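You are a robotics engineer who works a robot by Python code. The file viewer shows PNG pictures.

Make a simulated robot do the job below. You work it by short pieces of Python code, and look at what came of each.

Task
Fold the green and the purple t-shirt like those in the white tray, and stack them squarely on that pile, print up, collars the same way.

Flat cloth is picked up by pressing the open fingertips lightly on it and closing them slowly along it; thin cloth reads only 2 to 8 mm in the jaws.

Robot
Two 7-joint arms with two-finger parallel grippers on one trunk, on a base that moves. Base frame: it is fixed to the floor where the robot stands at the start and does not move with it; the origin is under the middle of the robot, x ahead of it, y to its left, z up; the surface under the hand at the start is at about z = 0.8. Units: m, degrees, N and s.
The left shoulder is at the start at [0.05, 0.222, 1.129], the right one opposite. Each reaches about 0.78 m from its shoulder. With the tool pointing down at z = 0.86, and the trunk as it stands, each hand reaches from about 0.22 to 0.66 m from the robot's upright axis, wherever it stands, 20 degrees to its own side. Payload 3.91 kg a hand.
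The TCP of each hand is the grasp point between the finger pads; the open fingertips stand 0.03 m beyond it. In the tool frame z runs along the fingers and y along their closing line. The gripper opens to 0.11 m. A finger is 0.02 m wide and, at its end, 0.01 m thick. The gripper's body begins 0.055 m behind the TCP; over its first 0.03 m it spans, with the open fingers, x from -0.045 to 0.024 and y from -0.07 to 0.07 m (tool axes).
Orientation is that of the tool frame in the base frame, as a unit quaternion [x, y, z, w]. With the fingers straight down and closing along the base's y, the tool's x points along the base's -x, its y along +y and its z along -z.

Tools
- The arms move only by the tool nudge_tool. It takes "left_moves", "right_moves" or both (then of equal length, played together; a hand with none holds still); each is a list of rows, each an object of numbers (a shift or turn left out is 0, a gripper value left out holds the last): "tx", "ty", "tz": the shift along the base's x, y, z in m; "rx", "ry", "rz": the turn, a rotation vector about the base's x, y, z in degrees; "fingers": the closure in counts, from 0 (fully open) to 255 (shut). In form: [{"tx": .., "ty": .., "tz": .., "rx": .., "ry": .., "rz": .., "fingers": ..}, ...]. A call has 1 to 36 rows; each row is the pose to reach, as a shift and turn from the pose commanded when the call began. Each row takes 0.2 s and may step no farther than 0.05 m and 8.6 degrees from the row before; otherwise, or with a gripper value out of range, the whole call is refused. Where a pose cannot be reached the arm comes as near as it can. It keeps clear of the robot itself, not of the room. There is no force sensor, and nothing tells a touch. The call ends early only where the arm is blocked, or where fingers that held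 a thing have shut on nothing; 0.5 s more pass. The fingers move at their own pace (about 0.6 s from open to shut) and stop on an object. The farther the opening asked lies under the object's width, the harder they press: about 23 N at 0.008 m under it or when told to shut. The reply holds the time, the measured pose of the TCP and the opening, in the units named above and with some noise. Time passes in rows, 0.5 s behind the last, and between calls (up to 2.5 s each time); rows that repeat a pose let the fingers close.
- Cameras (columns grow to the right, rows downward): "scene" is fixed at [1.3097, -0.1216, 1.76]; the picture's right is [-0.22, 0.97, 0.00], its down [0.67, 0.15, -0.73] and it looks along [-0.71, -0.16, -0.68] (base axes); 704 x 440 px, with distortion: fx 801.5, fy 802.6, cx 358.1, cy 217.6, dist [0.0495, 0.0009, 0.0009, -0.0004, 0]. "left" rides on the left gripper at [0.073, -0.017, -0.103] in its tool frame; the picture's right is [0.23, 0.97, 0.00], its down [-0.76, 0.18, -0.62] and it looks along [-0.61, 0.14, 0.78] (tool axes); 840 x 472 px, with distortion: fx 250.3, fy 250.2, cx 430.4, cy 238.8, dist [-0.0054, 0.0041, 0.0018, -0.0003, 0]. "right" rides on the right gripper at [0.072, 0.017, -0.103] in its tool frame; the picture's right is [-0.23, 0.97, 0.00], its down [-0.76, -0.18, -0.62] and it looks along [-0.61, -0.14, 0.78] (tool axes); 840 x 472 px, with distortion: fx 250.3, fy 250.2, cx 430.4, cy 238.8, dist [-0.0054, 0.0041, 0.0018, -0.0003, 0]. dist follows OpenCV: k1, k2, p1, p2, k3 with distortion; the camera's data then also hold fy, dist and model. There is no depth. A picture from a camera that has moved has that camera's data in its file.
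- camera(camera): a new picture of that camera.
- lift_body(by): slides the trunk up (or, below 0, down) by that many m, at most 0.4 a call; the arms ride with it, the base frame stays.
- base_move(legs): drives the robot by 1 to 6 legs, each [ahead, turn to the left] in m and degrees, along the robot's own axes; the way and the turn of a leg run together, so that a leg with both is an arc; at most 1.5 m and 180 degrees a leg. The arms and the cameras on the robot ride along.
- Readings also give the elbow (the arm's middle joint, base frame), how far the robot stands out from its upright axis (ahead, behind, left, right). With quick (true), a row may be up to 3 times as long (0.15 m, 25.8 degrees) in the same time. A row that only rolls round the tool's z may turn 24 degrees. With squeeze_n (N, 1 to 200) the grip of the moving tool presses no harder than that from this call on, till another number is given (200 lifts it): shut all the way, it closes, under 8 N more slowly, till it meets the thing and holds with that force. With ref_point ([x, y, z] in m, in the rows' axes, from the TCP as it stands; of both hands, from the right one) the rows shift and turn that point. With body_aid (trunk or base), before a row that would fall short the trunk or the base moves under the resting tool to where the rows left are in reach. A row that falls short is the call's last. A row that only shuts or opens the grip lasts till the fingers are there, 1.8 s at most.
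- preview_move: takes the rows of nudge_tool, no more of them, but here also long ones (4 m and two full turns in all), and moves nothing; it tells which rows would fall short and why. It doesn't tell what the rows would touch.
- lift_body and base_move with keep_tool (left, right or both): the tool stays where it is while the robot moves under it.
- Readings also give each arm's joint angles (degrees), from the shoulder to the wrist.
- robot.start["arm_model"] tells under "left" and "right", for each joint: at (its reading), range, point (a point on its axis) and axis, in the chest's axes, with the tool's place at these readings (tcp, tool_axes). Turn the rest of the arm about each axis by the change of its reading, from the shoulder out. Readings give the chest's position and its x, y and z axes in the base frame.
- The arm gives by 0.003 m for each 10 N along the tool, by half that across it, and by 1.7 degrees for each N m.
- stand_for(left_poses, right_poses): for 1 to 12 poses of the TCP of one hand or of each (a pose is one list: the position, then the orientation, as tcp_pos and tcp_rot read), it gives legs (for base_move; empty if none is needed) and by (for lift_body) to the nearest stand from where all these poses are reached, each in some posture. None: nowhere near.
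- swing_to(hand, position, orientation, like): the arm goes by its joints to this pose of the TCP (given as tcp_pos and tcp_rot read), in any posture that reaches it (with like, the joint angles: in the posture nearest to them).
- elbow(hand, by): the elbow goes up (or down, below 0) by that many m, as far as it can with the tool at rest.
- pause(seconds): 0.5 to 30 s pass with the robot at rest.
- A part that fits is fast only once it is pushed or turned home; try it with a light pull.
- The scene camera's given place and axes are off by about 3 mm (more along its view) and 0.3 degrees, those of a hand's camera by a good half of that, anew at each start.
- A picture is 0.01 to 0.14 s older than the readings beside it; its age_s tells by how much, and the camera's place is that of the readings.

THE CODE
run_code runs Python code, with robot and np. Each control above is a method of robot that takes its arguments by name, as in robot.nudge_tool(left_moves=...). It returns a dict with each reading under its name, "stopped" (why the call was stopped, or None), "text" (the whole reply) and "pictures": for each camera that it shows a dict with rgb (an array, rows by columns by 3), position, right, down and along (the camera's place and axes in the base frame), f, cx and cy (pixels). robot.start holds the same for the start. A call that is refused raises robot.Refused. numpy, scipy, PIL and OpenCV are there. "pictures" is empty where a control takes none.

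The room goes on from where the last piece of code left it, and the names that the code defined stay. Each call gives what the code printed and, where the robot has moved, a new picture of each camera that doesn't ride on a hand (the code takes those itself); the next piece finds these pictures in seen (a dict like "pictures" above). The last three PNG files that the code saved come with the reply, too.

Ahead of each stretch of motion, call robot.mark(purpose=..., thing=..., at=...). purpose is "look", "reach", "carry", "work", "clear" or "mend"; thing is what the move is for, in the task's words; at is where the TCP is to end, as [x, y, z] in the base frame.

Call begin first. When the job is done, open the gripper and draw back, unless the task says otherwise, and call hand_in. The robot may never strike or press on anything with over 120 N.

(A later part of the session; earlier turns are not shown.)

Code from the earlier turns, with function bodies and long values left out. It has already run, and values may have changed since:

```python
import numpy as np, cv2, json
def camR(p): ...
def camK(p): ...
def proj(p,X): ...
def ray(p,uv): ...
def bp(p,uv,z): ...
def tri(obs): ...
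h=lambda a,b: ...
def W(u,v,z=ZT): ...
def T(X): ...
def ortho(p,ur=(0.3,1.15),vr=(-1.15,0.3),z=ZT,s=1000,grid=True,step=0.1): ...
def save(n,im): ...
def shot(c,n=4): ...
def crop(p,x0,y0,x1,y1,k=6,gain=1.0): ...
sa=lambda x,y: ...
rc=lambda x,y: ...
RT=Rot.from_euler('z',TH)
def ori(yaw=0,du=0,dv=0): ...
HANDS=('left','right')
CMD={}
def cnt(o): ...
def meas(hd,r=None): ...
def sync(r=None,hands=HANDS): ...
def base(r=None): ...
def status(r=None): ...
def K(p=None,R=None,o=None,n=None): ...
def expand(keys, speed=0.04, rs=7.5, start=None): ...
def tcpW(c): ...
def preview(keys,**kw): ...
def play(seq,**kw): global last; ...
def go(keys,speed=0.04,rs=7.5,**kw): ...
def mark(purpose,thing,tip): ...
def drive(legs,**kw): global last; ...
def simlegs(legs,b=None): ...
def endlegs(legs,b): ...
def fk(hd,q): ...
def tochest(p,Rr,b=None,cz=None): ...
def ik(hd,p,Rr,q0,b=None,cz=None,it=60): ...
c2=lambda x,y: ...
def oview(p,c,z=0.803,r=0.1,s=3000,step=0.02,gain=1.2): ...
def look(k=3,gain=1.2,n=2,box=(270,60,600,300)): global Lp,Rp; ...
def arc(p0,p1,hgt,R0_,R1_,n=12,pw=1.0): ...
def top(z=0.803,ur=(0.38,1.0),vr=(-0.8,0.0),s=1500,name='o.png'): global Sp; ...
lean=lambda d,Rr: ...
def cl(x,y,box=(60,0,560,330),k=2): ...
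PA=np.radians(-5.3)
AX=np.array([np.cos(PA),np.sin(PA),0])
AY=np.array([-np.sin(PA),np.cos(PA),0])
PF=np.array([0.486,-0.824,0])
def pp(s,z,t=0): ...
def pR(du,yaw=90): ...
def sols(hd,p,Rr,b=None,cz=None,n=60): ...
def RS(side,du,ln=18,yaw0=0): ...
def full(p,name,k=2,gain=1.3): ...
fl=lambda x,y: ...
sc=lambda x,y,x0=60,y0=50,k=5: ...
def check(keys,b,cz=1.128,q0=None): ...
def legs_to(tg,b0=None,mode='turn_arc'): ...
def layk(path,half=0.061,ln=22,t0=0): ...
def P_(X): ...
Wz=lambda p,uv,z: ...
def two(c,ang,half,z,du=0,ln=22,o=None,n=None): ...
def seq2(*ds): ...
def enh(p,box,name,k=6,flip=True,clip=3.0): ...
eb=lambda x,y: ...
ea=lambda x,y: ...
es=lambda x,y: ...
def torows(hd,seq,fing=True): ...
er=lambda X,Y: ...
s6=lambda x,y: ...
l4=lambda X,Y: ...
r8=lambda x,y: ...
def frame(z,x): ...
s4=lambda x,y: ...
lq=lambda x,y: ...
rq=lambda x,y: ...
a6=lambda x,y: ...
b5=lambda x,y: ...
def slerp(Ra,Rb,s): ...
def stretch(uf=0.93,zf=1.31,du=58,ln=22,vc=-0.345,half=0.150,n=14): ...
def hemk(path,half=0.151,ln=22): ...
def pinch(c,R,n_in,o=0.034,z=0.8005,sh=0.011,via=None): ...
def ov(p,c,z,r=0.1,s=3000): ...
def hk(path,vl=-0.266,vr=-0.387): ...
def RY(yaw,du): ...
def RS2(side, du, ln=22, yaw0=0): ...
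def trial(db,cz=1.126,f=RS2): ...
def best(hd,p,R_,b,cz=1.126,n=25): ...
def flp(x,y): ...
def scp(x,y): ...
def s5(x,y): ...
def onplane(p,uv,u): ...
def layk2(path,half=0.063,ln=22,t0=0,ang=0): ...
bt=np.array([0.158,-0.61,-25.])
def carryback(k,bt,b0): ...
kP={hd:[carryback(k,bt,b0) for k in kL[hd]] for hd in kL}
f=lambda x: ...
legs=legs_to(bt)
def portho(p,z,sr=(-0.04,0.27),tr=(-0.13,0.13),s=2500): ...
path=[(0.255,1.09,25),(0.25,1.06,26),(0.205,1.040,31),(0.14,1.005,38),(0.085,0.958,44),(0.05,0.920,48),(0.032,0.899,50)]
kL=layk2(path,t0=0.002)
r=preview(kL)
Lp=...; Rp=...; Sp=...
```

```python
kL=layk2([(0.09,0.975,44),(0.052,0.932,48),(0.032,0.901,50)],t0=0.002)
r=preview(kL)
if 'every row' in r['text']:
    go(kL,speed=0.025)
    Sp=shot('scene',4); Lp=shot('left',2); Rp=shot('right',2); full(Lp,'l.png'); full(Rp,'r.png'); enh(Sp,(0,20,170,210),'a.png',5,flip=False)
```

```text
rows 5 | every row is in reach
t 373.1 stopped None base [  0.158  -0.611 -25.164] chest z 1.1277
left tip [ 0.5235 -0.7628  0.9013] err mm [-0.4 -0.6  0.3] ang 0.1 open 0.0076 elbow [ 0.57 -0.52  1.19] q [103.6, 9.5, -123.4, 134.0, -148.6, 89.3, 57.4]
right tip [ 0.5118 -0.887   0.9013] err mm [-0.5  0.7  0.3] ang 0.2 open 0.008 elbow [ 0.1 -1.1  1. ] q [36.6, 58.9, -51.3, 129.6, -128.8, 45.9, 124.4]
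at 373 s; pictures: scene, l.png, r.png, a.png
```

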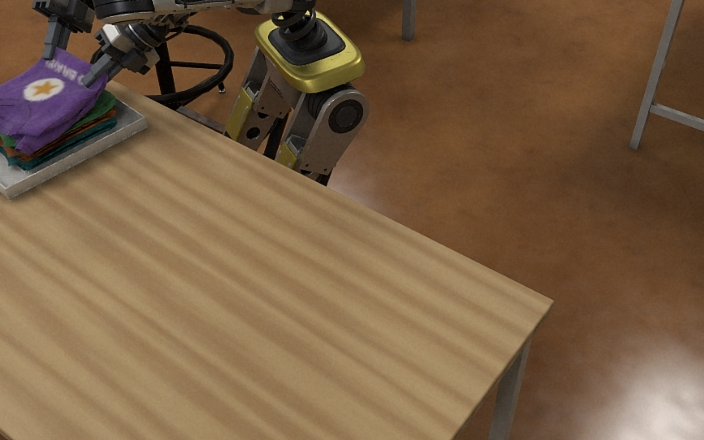

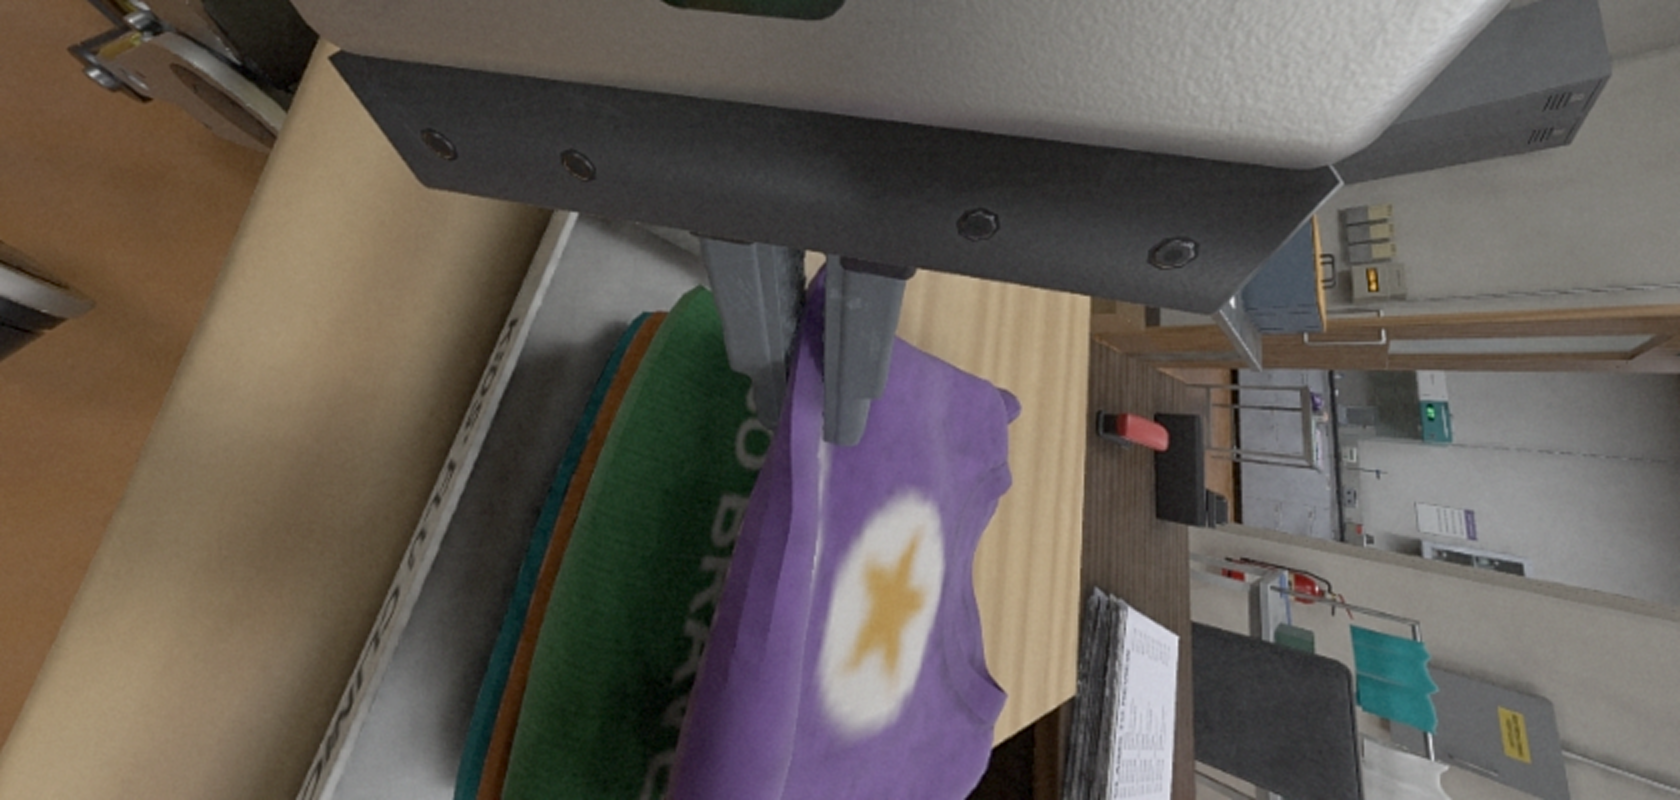

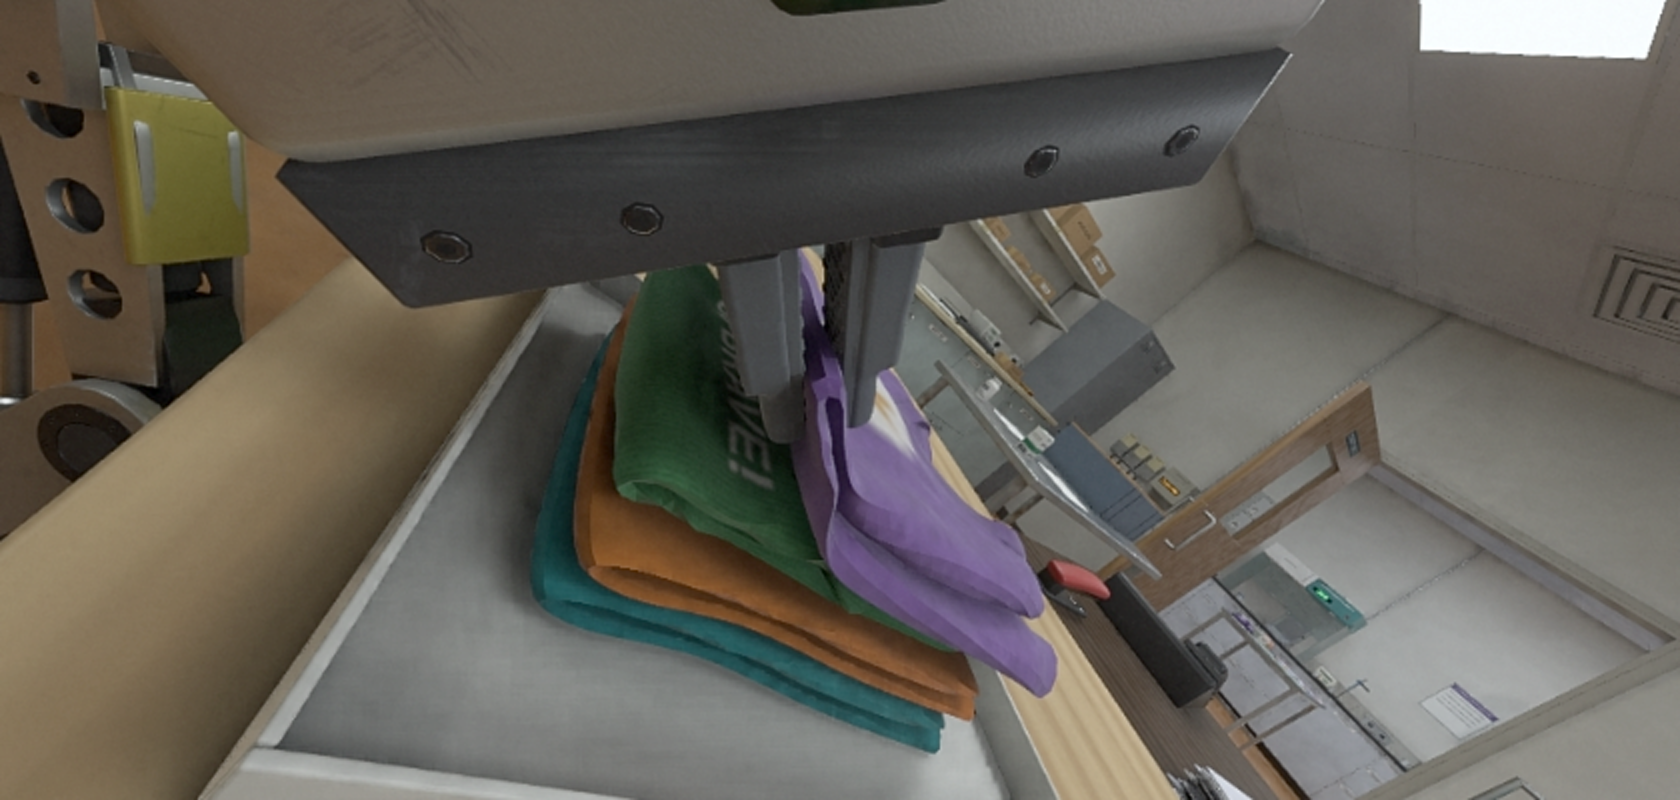

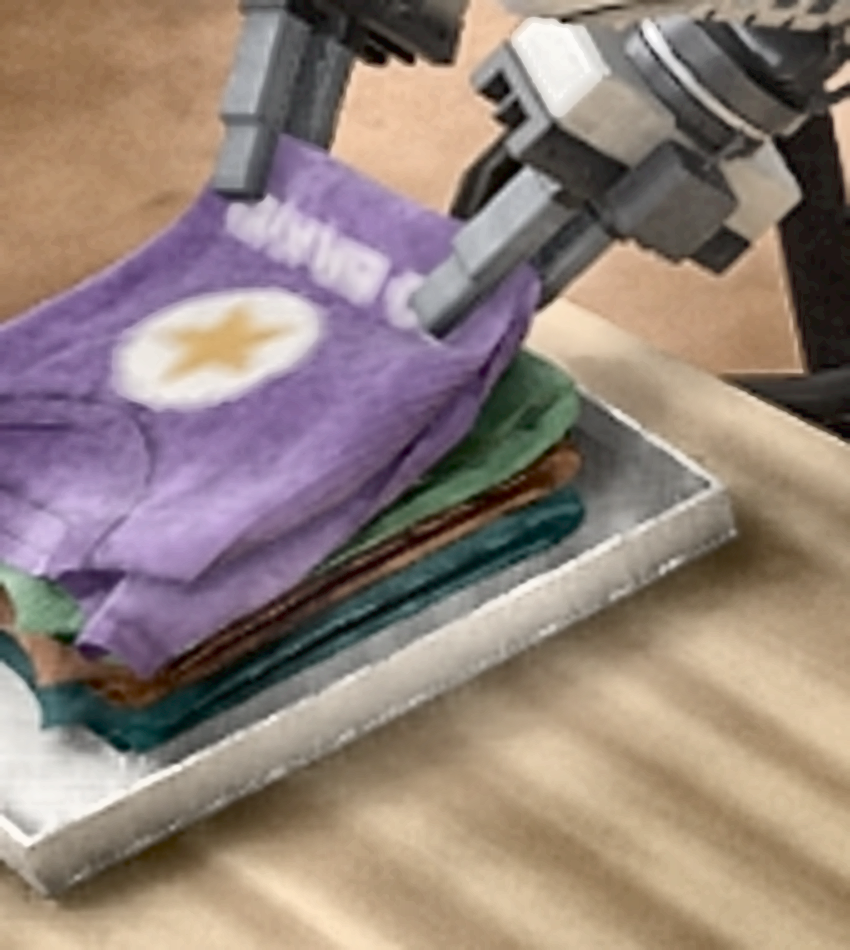

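```python
def s5(x,y): return (x/5,20+y/5)
for nme,obs in [('star',[(Sp,s5(222,342)),(Lp,flp(888,612))]),('collar L',[(Sp,s5(60,577)),(Lp,flp(1010,466))]),('shoulder L',[(Sp,s5(190,580)),(Lp,flp(998,388))]),('hem L',[(Sp,s5(150,675)),(Lp,flp(1019,402))])]:
    X,e=tri(obs); print(nme,P_(X).round(3),np.round(e,4))
save('c.png',np.hstack([portho(p,0.885) for p in (Lp,Rp,Sp)]))
save('b.png',np.hstack([enh(Lp,(280,0,480,250),None,4),enh(Rp,(290,0,590,250),None,4)]))
for p in (Lp,Rp): print(P_(p['position']).round(3))
```

```text
star [0.088 0.005 0.896] [0.0018 0.0018]
collar L [0.199 0.07  0.88 ] [0.0022 0.0022]
shoulder L [0.171 0.107 0.882] [0.0029 0.0029]
hem L [0.205 0.114 0.87 ] [0.0126 0.0126]
[-0.073  0.047  1.012]
[-0.053 -0.178  0.95 ]
at 373 s; pictures: c.png, b.png
```

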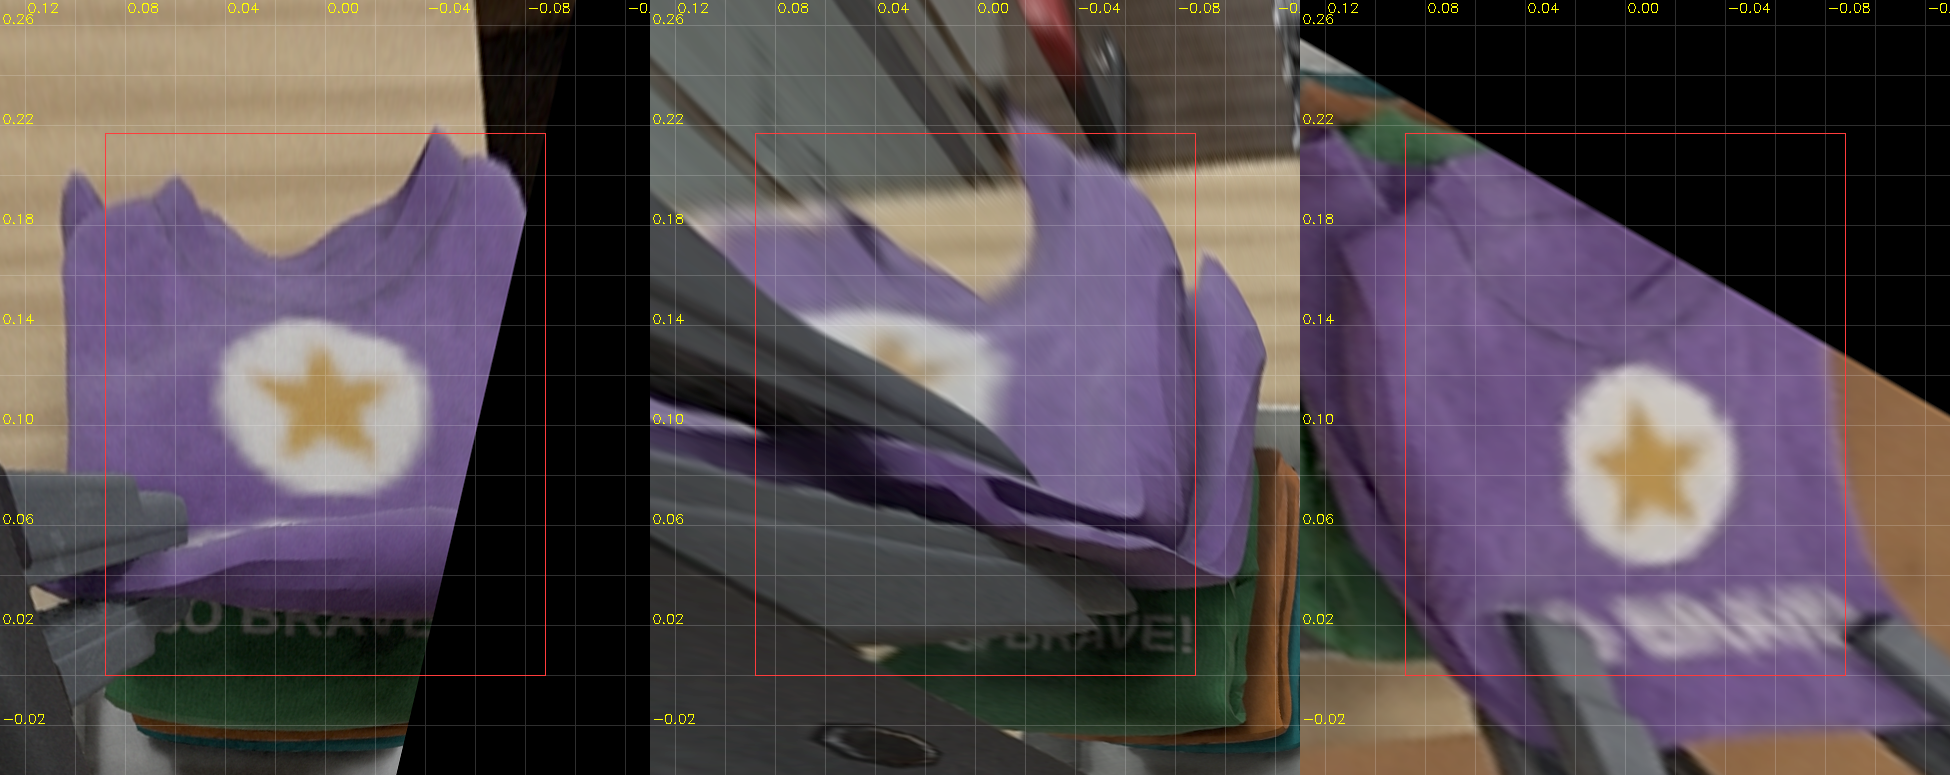

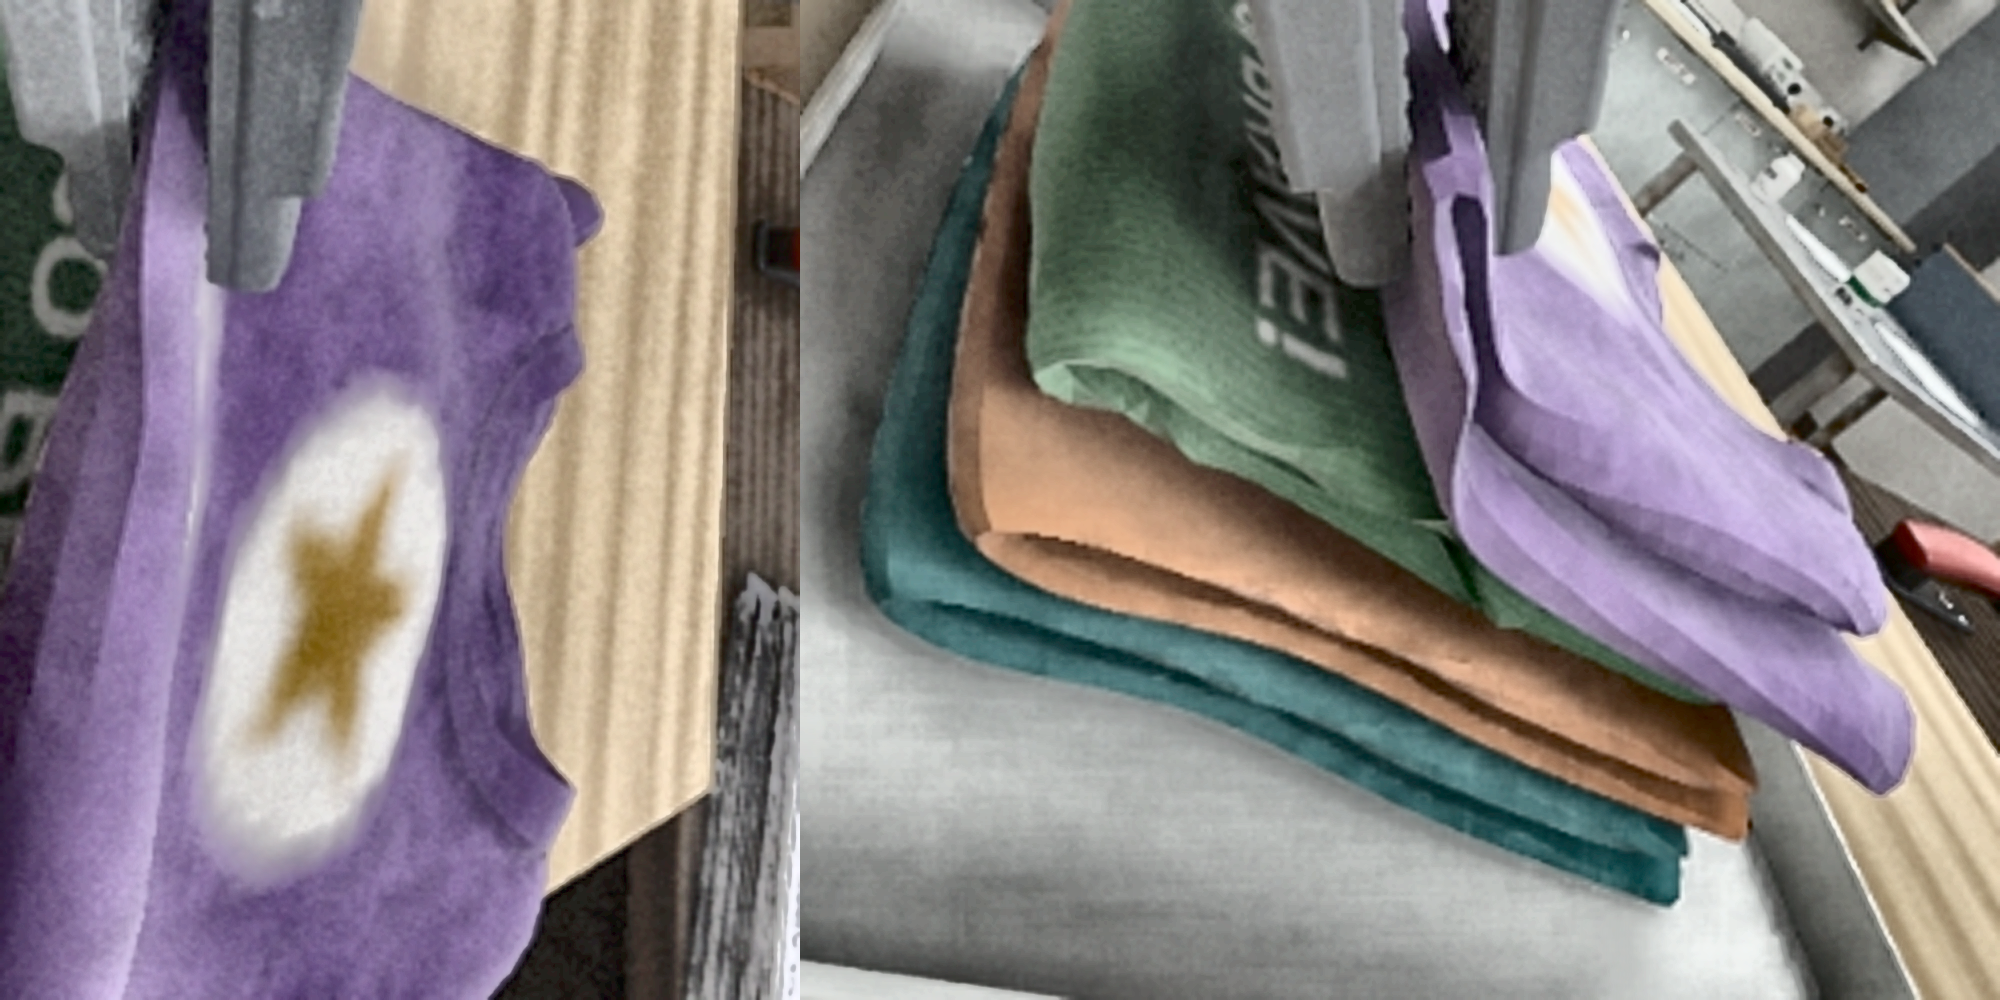

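```python
def lk(q,t0=0.001):
    s_,z,du,half,o,n=q
    return {hd:K(pp(s_,z,t0+half*sg),RS2(hd,du,22,np.degrees(PA)),o,n) for hd,sg in (('left',1),('right',-1))}
steps=[(0.036,0.892,50,0.063,0.0,1),(0.050,0.908,50,0.063,0.05,3),(0.022,0.908,48,0.082,0.05,3),(-0.008,0.909,44,0.108,0.05,3),(-0.012,0.95,34,0.125,0.06,None)]
kR=seq2(*[lk(q) for q in steps]); r=preview(kR)
```

```text
rows 12 | left hand would fall short: row 10, 11, 12 (row 10: joint 4 at its end (1 is at the shoulder); short by 0.011 m and 1.0 degrees; the last pose is in reach with the trunk moved by 0.1 m; with body_aid the robot looks for a place from which the rows are in reach)
at 373 s; pictures: scene
```

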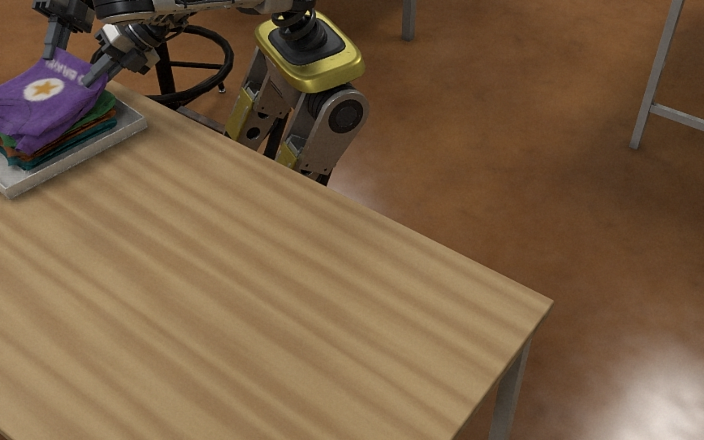

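```python
steps=[(0.036,0.892,50,0.063,0.0,1),(0.050,0.908,50,0.063,0.05,3),(0.036,0.908,49,0.085,0.05,3),(0.020,0.908,46,0.115,0.05,3),(0.025,0.93,38,0.135,0.055,None),(0.07,0.99,15,0.14,0.07,None)]
kR=seq2(*[lk(q) for q in steps]); r=preview(kR)
```

```text
rows 16 | left hand would fall short: row 10, 11, 12, 13 (row 10: joint 4 at its end (1 is at the shoulder); short by 0.005 m and 0.0 degrees; another posture of the arm reaches the last pose; with body_aid the robot looks for a place from which the rows are in reach)
at 373 s; pictures: scene
```

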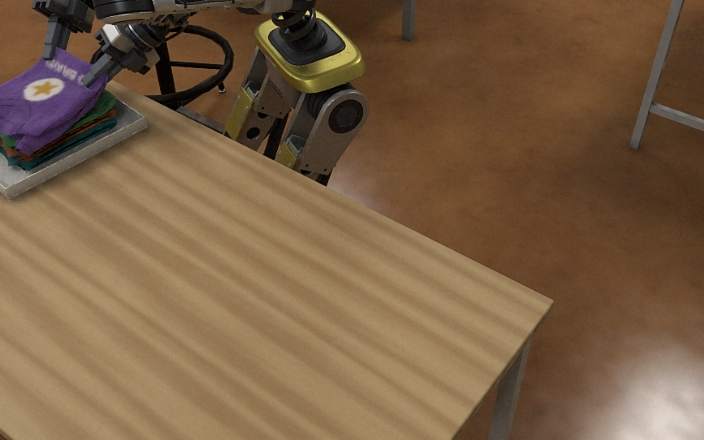

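```python
def lk(q,t0=0.001):
    s_,z,du,half,ln,o,n=q
    return {hd:K(pp(s_,z,t0+half*sg),RS2(hd,du,ln,np.degrees(PA)),o,n) for hd,sg in (('left',1),('right',-1))}
steps=[(0.036,0.892,50,0.063,22,0.0,1),(0.050,0.908,50,0.063,22,0.05,3),(0.034,0.908,49,0.085,17,0.05,3),(0.014,0.908,45,0.115,9,0.05,3),(0.02,0.93,35,0.132,7,0.055,None),(0.08,0.99,10,0.135,10,0.08,None)]
kR=seq2(*[lk(q) for q in steps]); r=preview(kR)
```

```text
rows 16 | every row is in reach
at 373 s; pictures: scene
```

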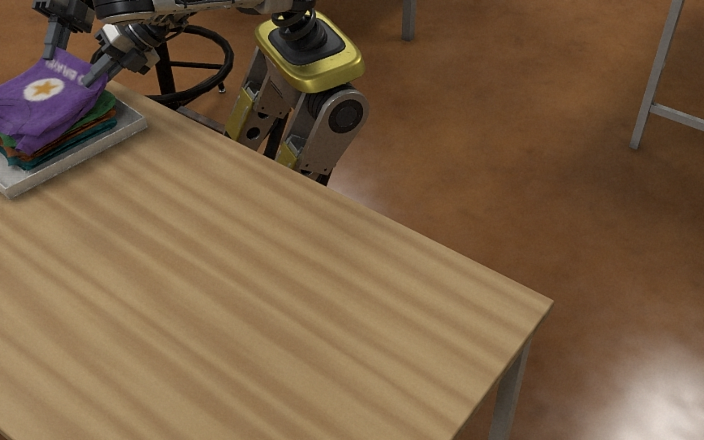

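```python
steps=[(0.036,0.892,50,0.063,22,0.0,1),(0.050,0.908,50,0.063,22,0.05,3),(0.034,0.910,49,0.085,17,0.05,3),(0.014,0.912,45,0.117,9,0.05,3)]
kR=seq2(*[lk(q) for q in steps])
mark('clear','purple t-shirt (let go on the pile)',kR['right'][-1]['p'])
go(kR)
Sp=shot('scene',4); Lp=shot('left',2); Rp=shot('right',2); full(Lp,'l.png'); full(Rp,'r.png'); enh(Sp,(0,20,170,210),'a.png',5,flip=False)
```

```text
t 375.9 stopped None base [  0.158  -0.611 -25.164] chest z 1.1277
left tip [ 0.511  -0.7072  0.9122] err mm [0.1 0.6 0.2] ang 0.3 open 0.0501 elbow [ 0.57 -0.52  1.2 ] q [106.1, 10.9, -117.1, 138.7, -129.2, 96.3, 58.2]
right tip [ 0.4893 -0.9409  0.9132] err mm [ 0.  -0.1  1.2] ang 0.1 open 0.0498 elbow [ 0.09 -1.11  1.03] q [40.1, 63.9, -49.0, 134.0, -131.4, 59.6, 131.9]
at 377 s; pictures: scene, l.png, r.png, a.png
```

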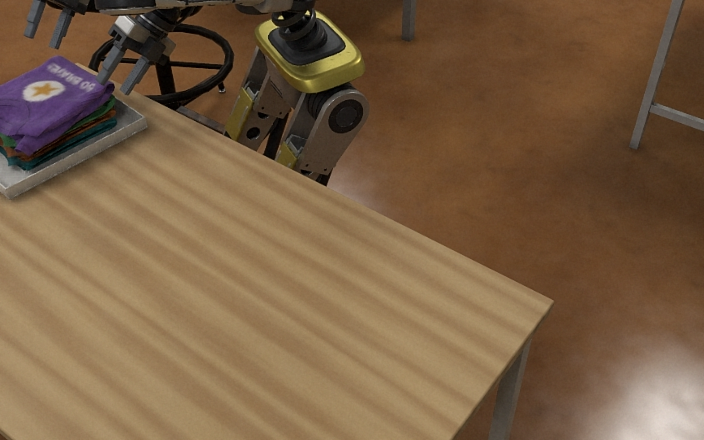

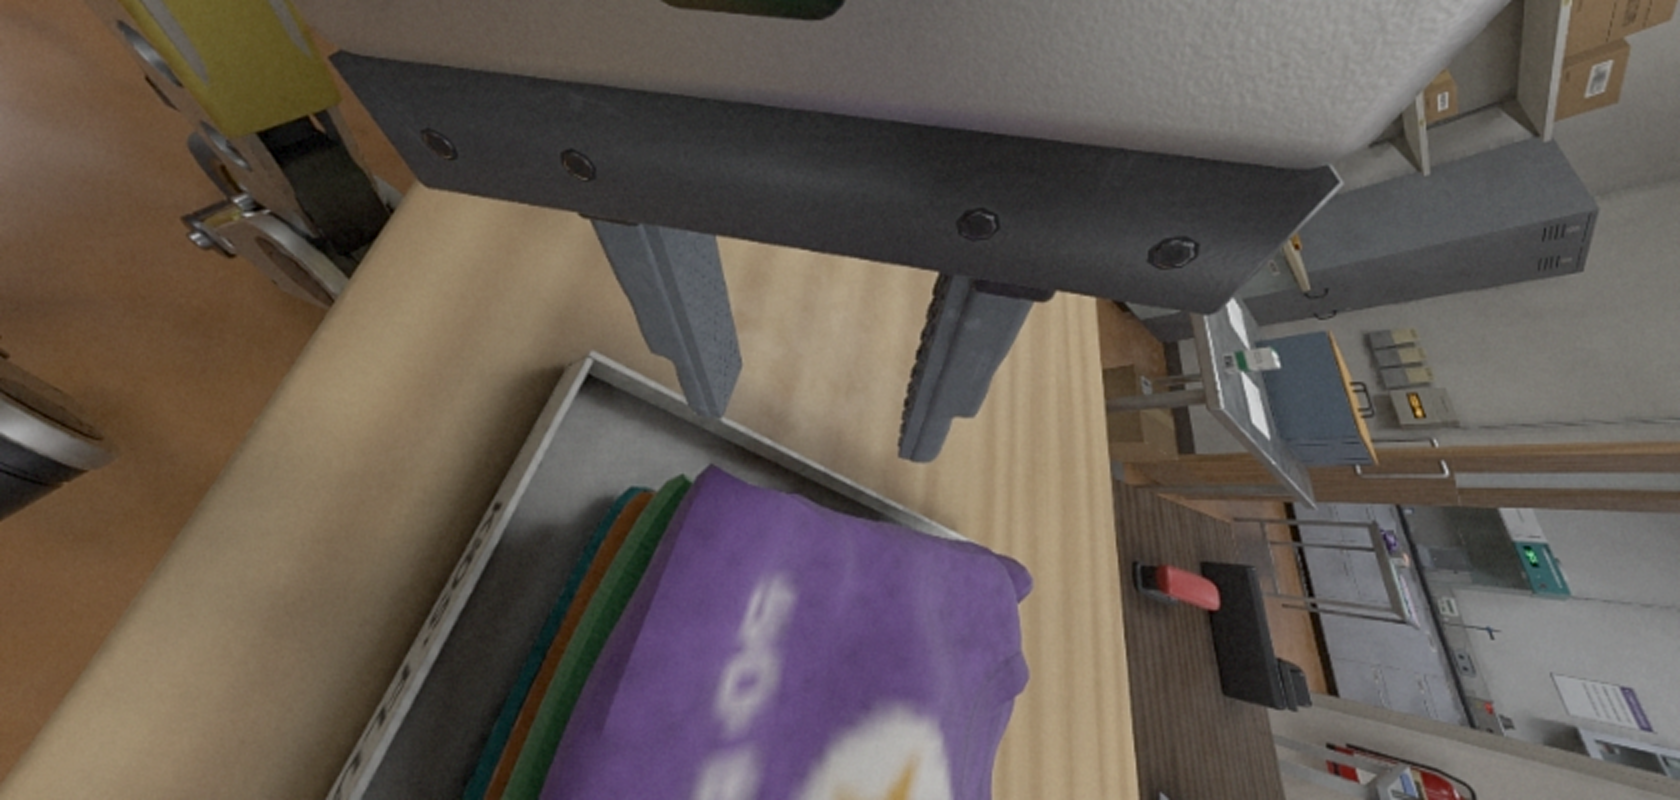

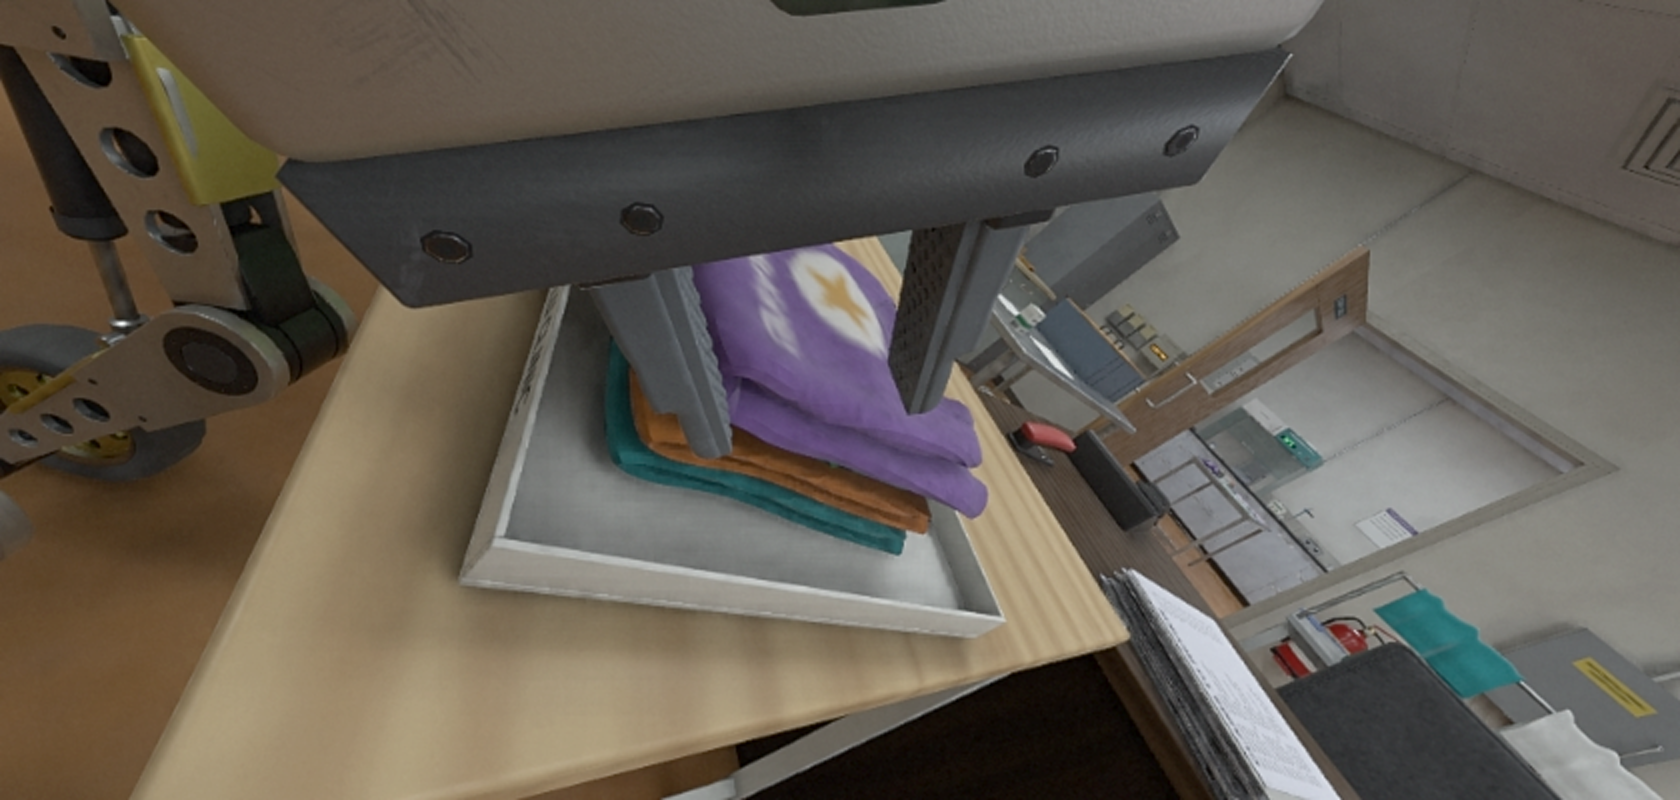

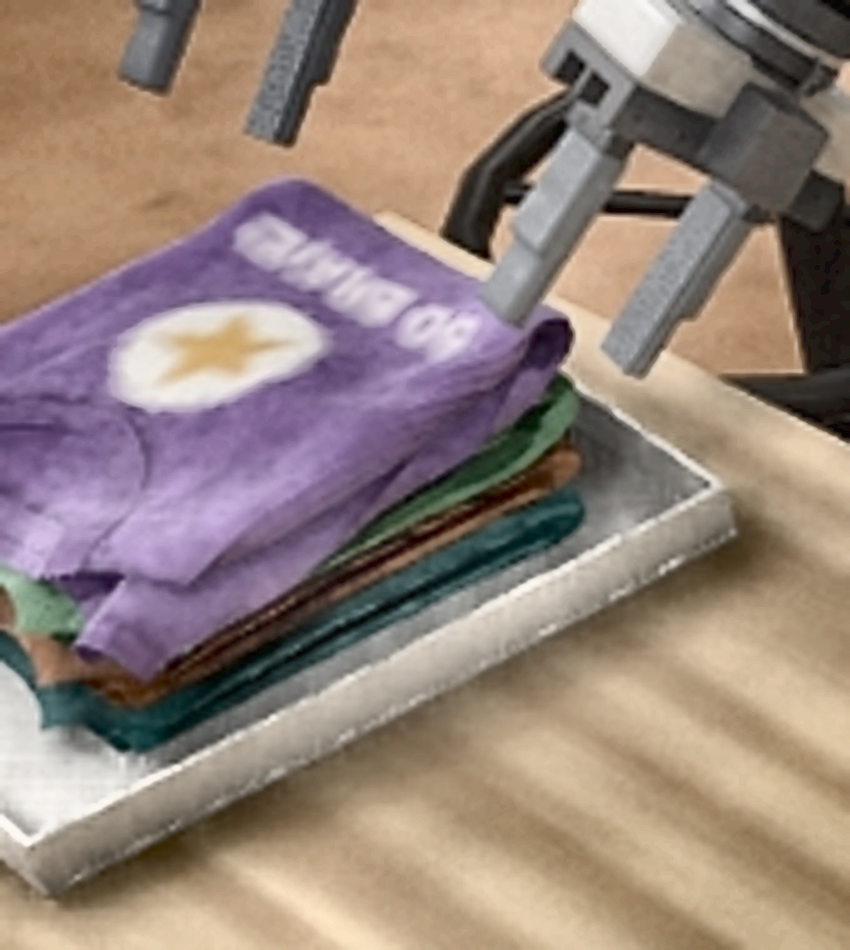

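```python
yw=np.degrees(PA)
kU={'left':[K(pp(0.03,0.95,0.14),RS('left',32,10,yw),0.07),K(pp(0.10,1.07,0.125),RS('left',3,22,yw),0.10)],
    'right':[K(pp(0.03,0.95,-0.14),RS2('right',32,10,yw),0.07),K(pp(0.06,1.05,-0.16),RS2('right',10,10,yw),0.10)]}
r=preview(kU)
if 'every row' in r['text']:
    mark('clear','purple t-shirt (hands clear of the pile)',kU['left'][-1]['p'])
    go(kU)
    Sp=shot('scene',6); Lp=shot('left',6); Rp=shot('right',3); full(Lp,'l.png'); full(Rp,'r.png')
    save('c.png',np.hstack([portho(p,0.885,tr=(-0.14,0.14),s=3000) for p in (Lp,Sp)])); print(P_(Lp['position']).round(3),P_(Rp['position']).round(3))
```

```text
rows 7 | every row is in reach
t 378.4 stopped None base [  0.158  -0.611 -25.164] chest z 1.124
left tip [ 0.5967 -0.7087  1.0703] err mm [-0.5  0.1  0.3] ang 0.4 open 0.1002 elbow [ 0.57 -0.34  1.22] q [114.9, 44.3, -92.4, 105.6, -68.1, 77.3, -8.0]
right tip [ 0.5309 -0.9891  1.0504] err mm [-0.  -0.3  0.4] ang 0.2 open 0.0998 elbow [ 0.25 -1.1   1.12] q [86.6, 39.6, -57.5, 88.0, -89.5, 106.9, 117.6]
[0.109 0.108 1.222] [ 0.023 -0.255  1.165]
at 378 s; pictures: scene, l.png, r.png, c.png
```

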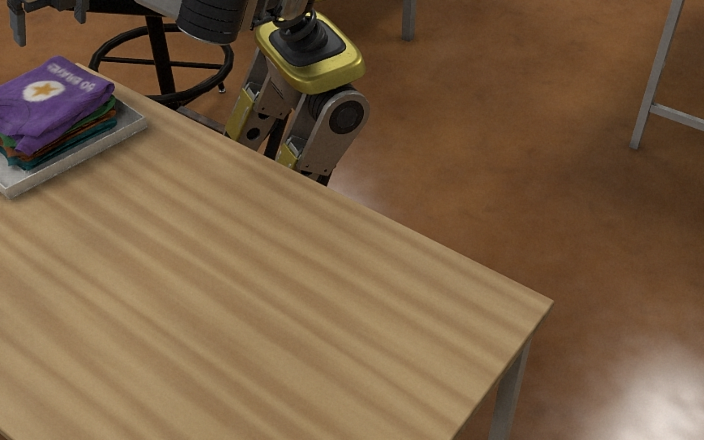

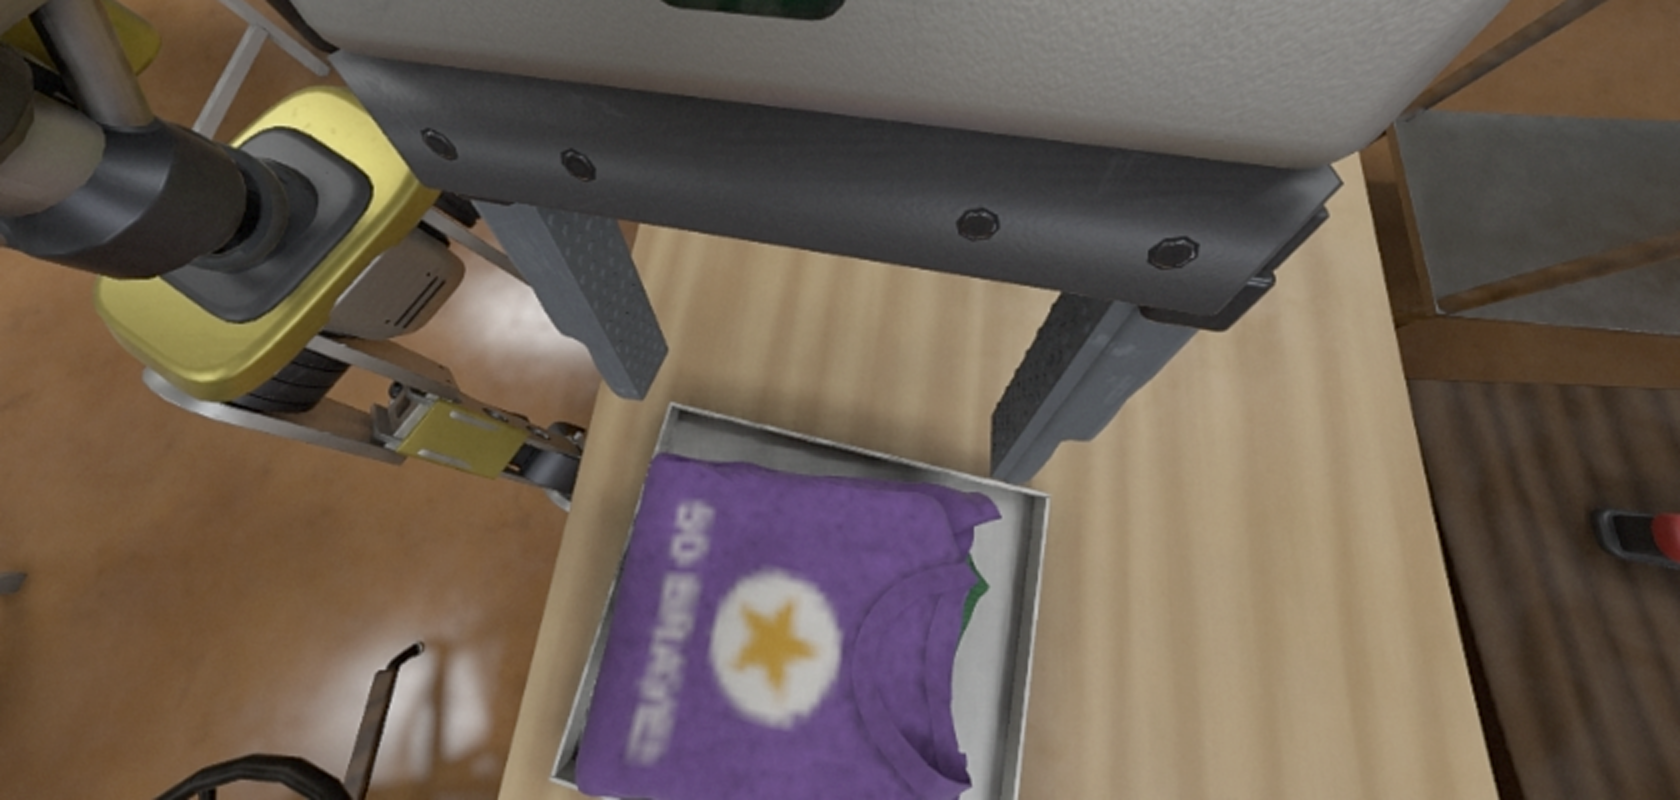

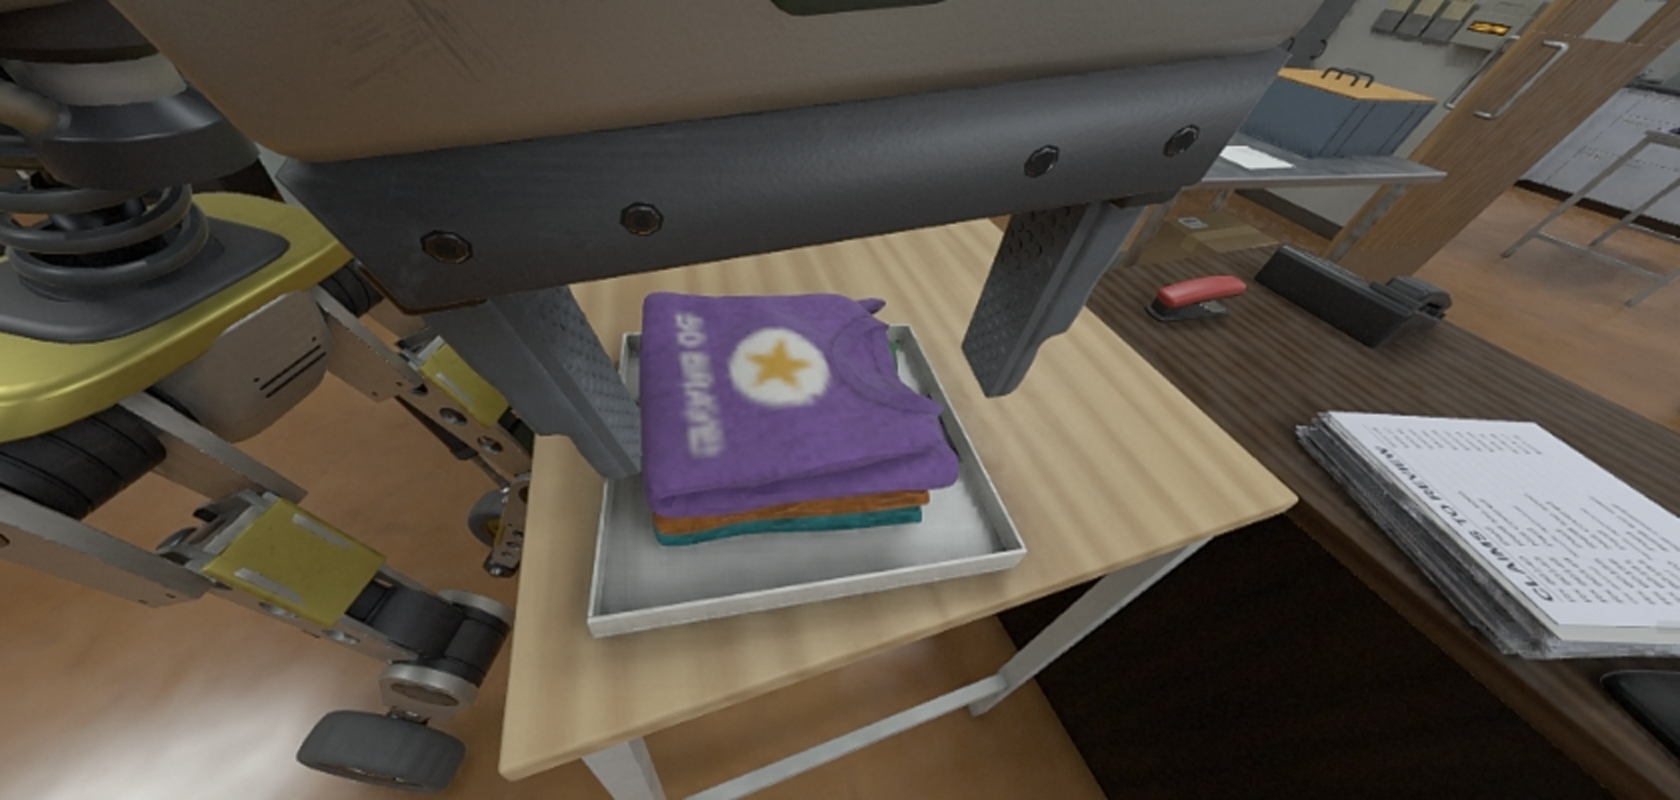

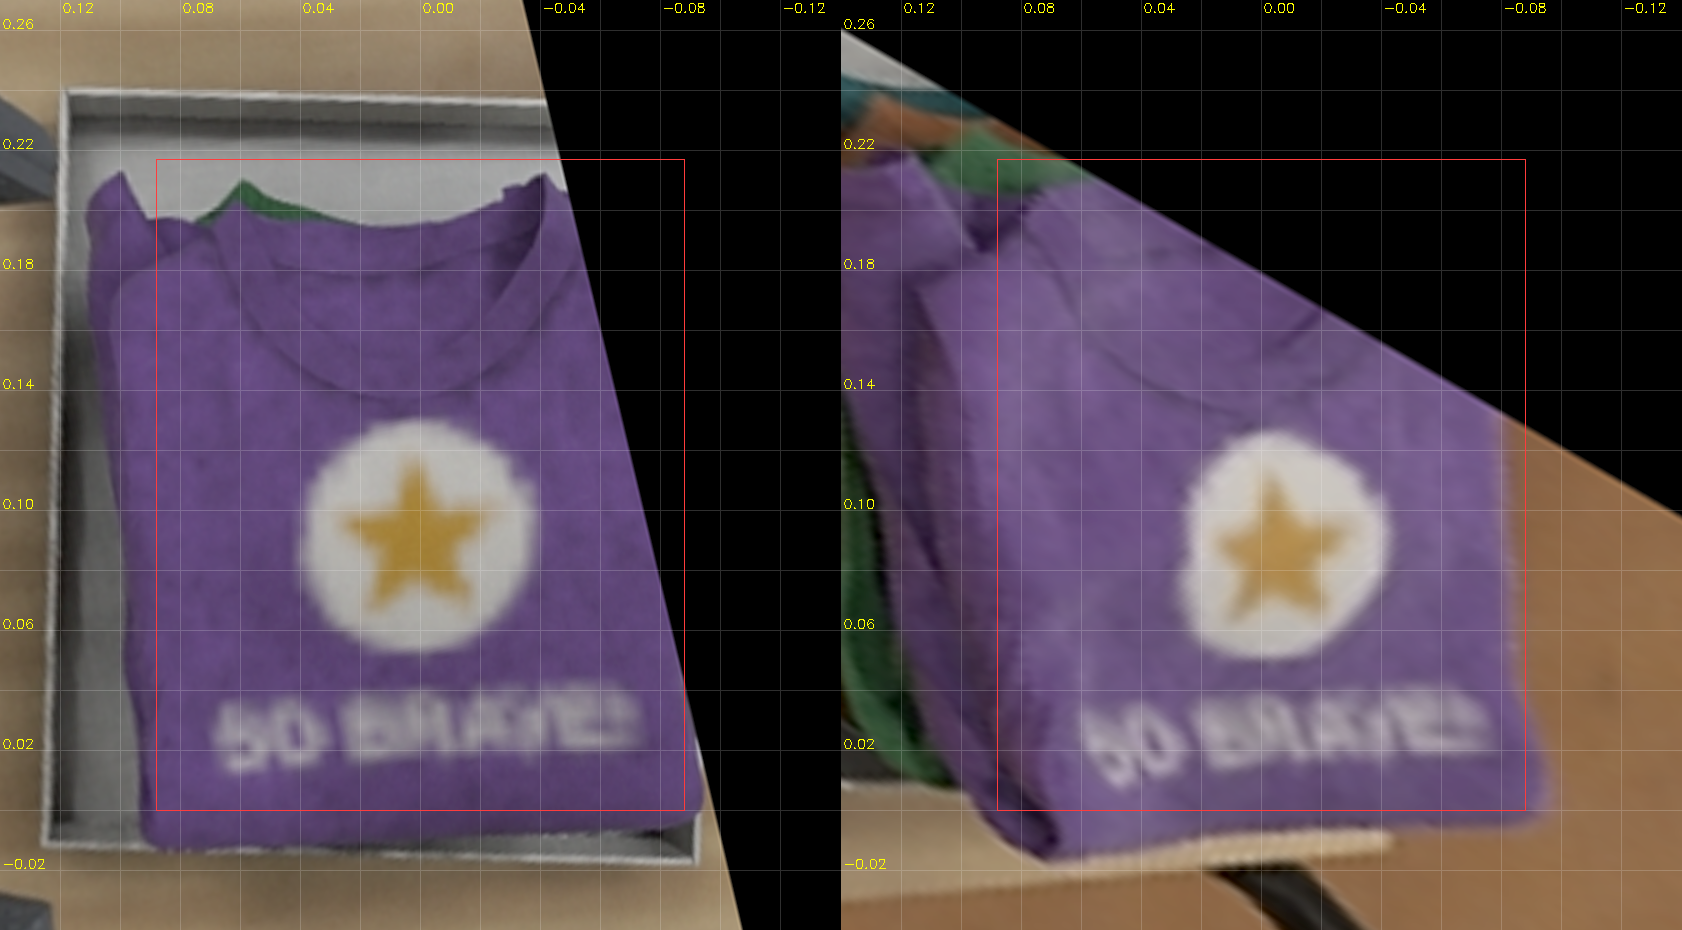

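```python
Rp=shot('right',6)
save('c.png',np.hstack([portho(Rp,z,tr=(-0.14,0.14),s=3000) for z in (0.885,0.865)]))
enh(Rp,(340,110,540,270),'b.png',7,clip=2); enh(Sp,(0,45,150,195),'a.png',7,flip=False,clip=2)
```

```text
at 378 s; pictures: c.png, b.png, a.png
```

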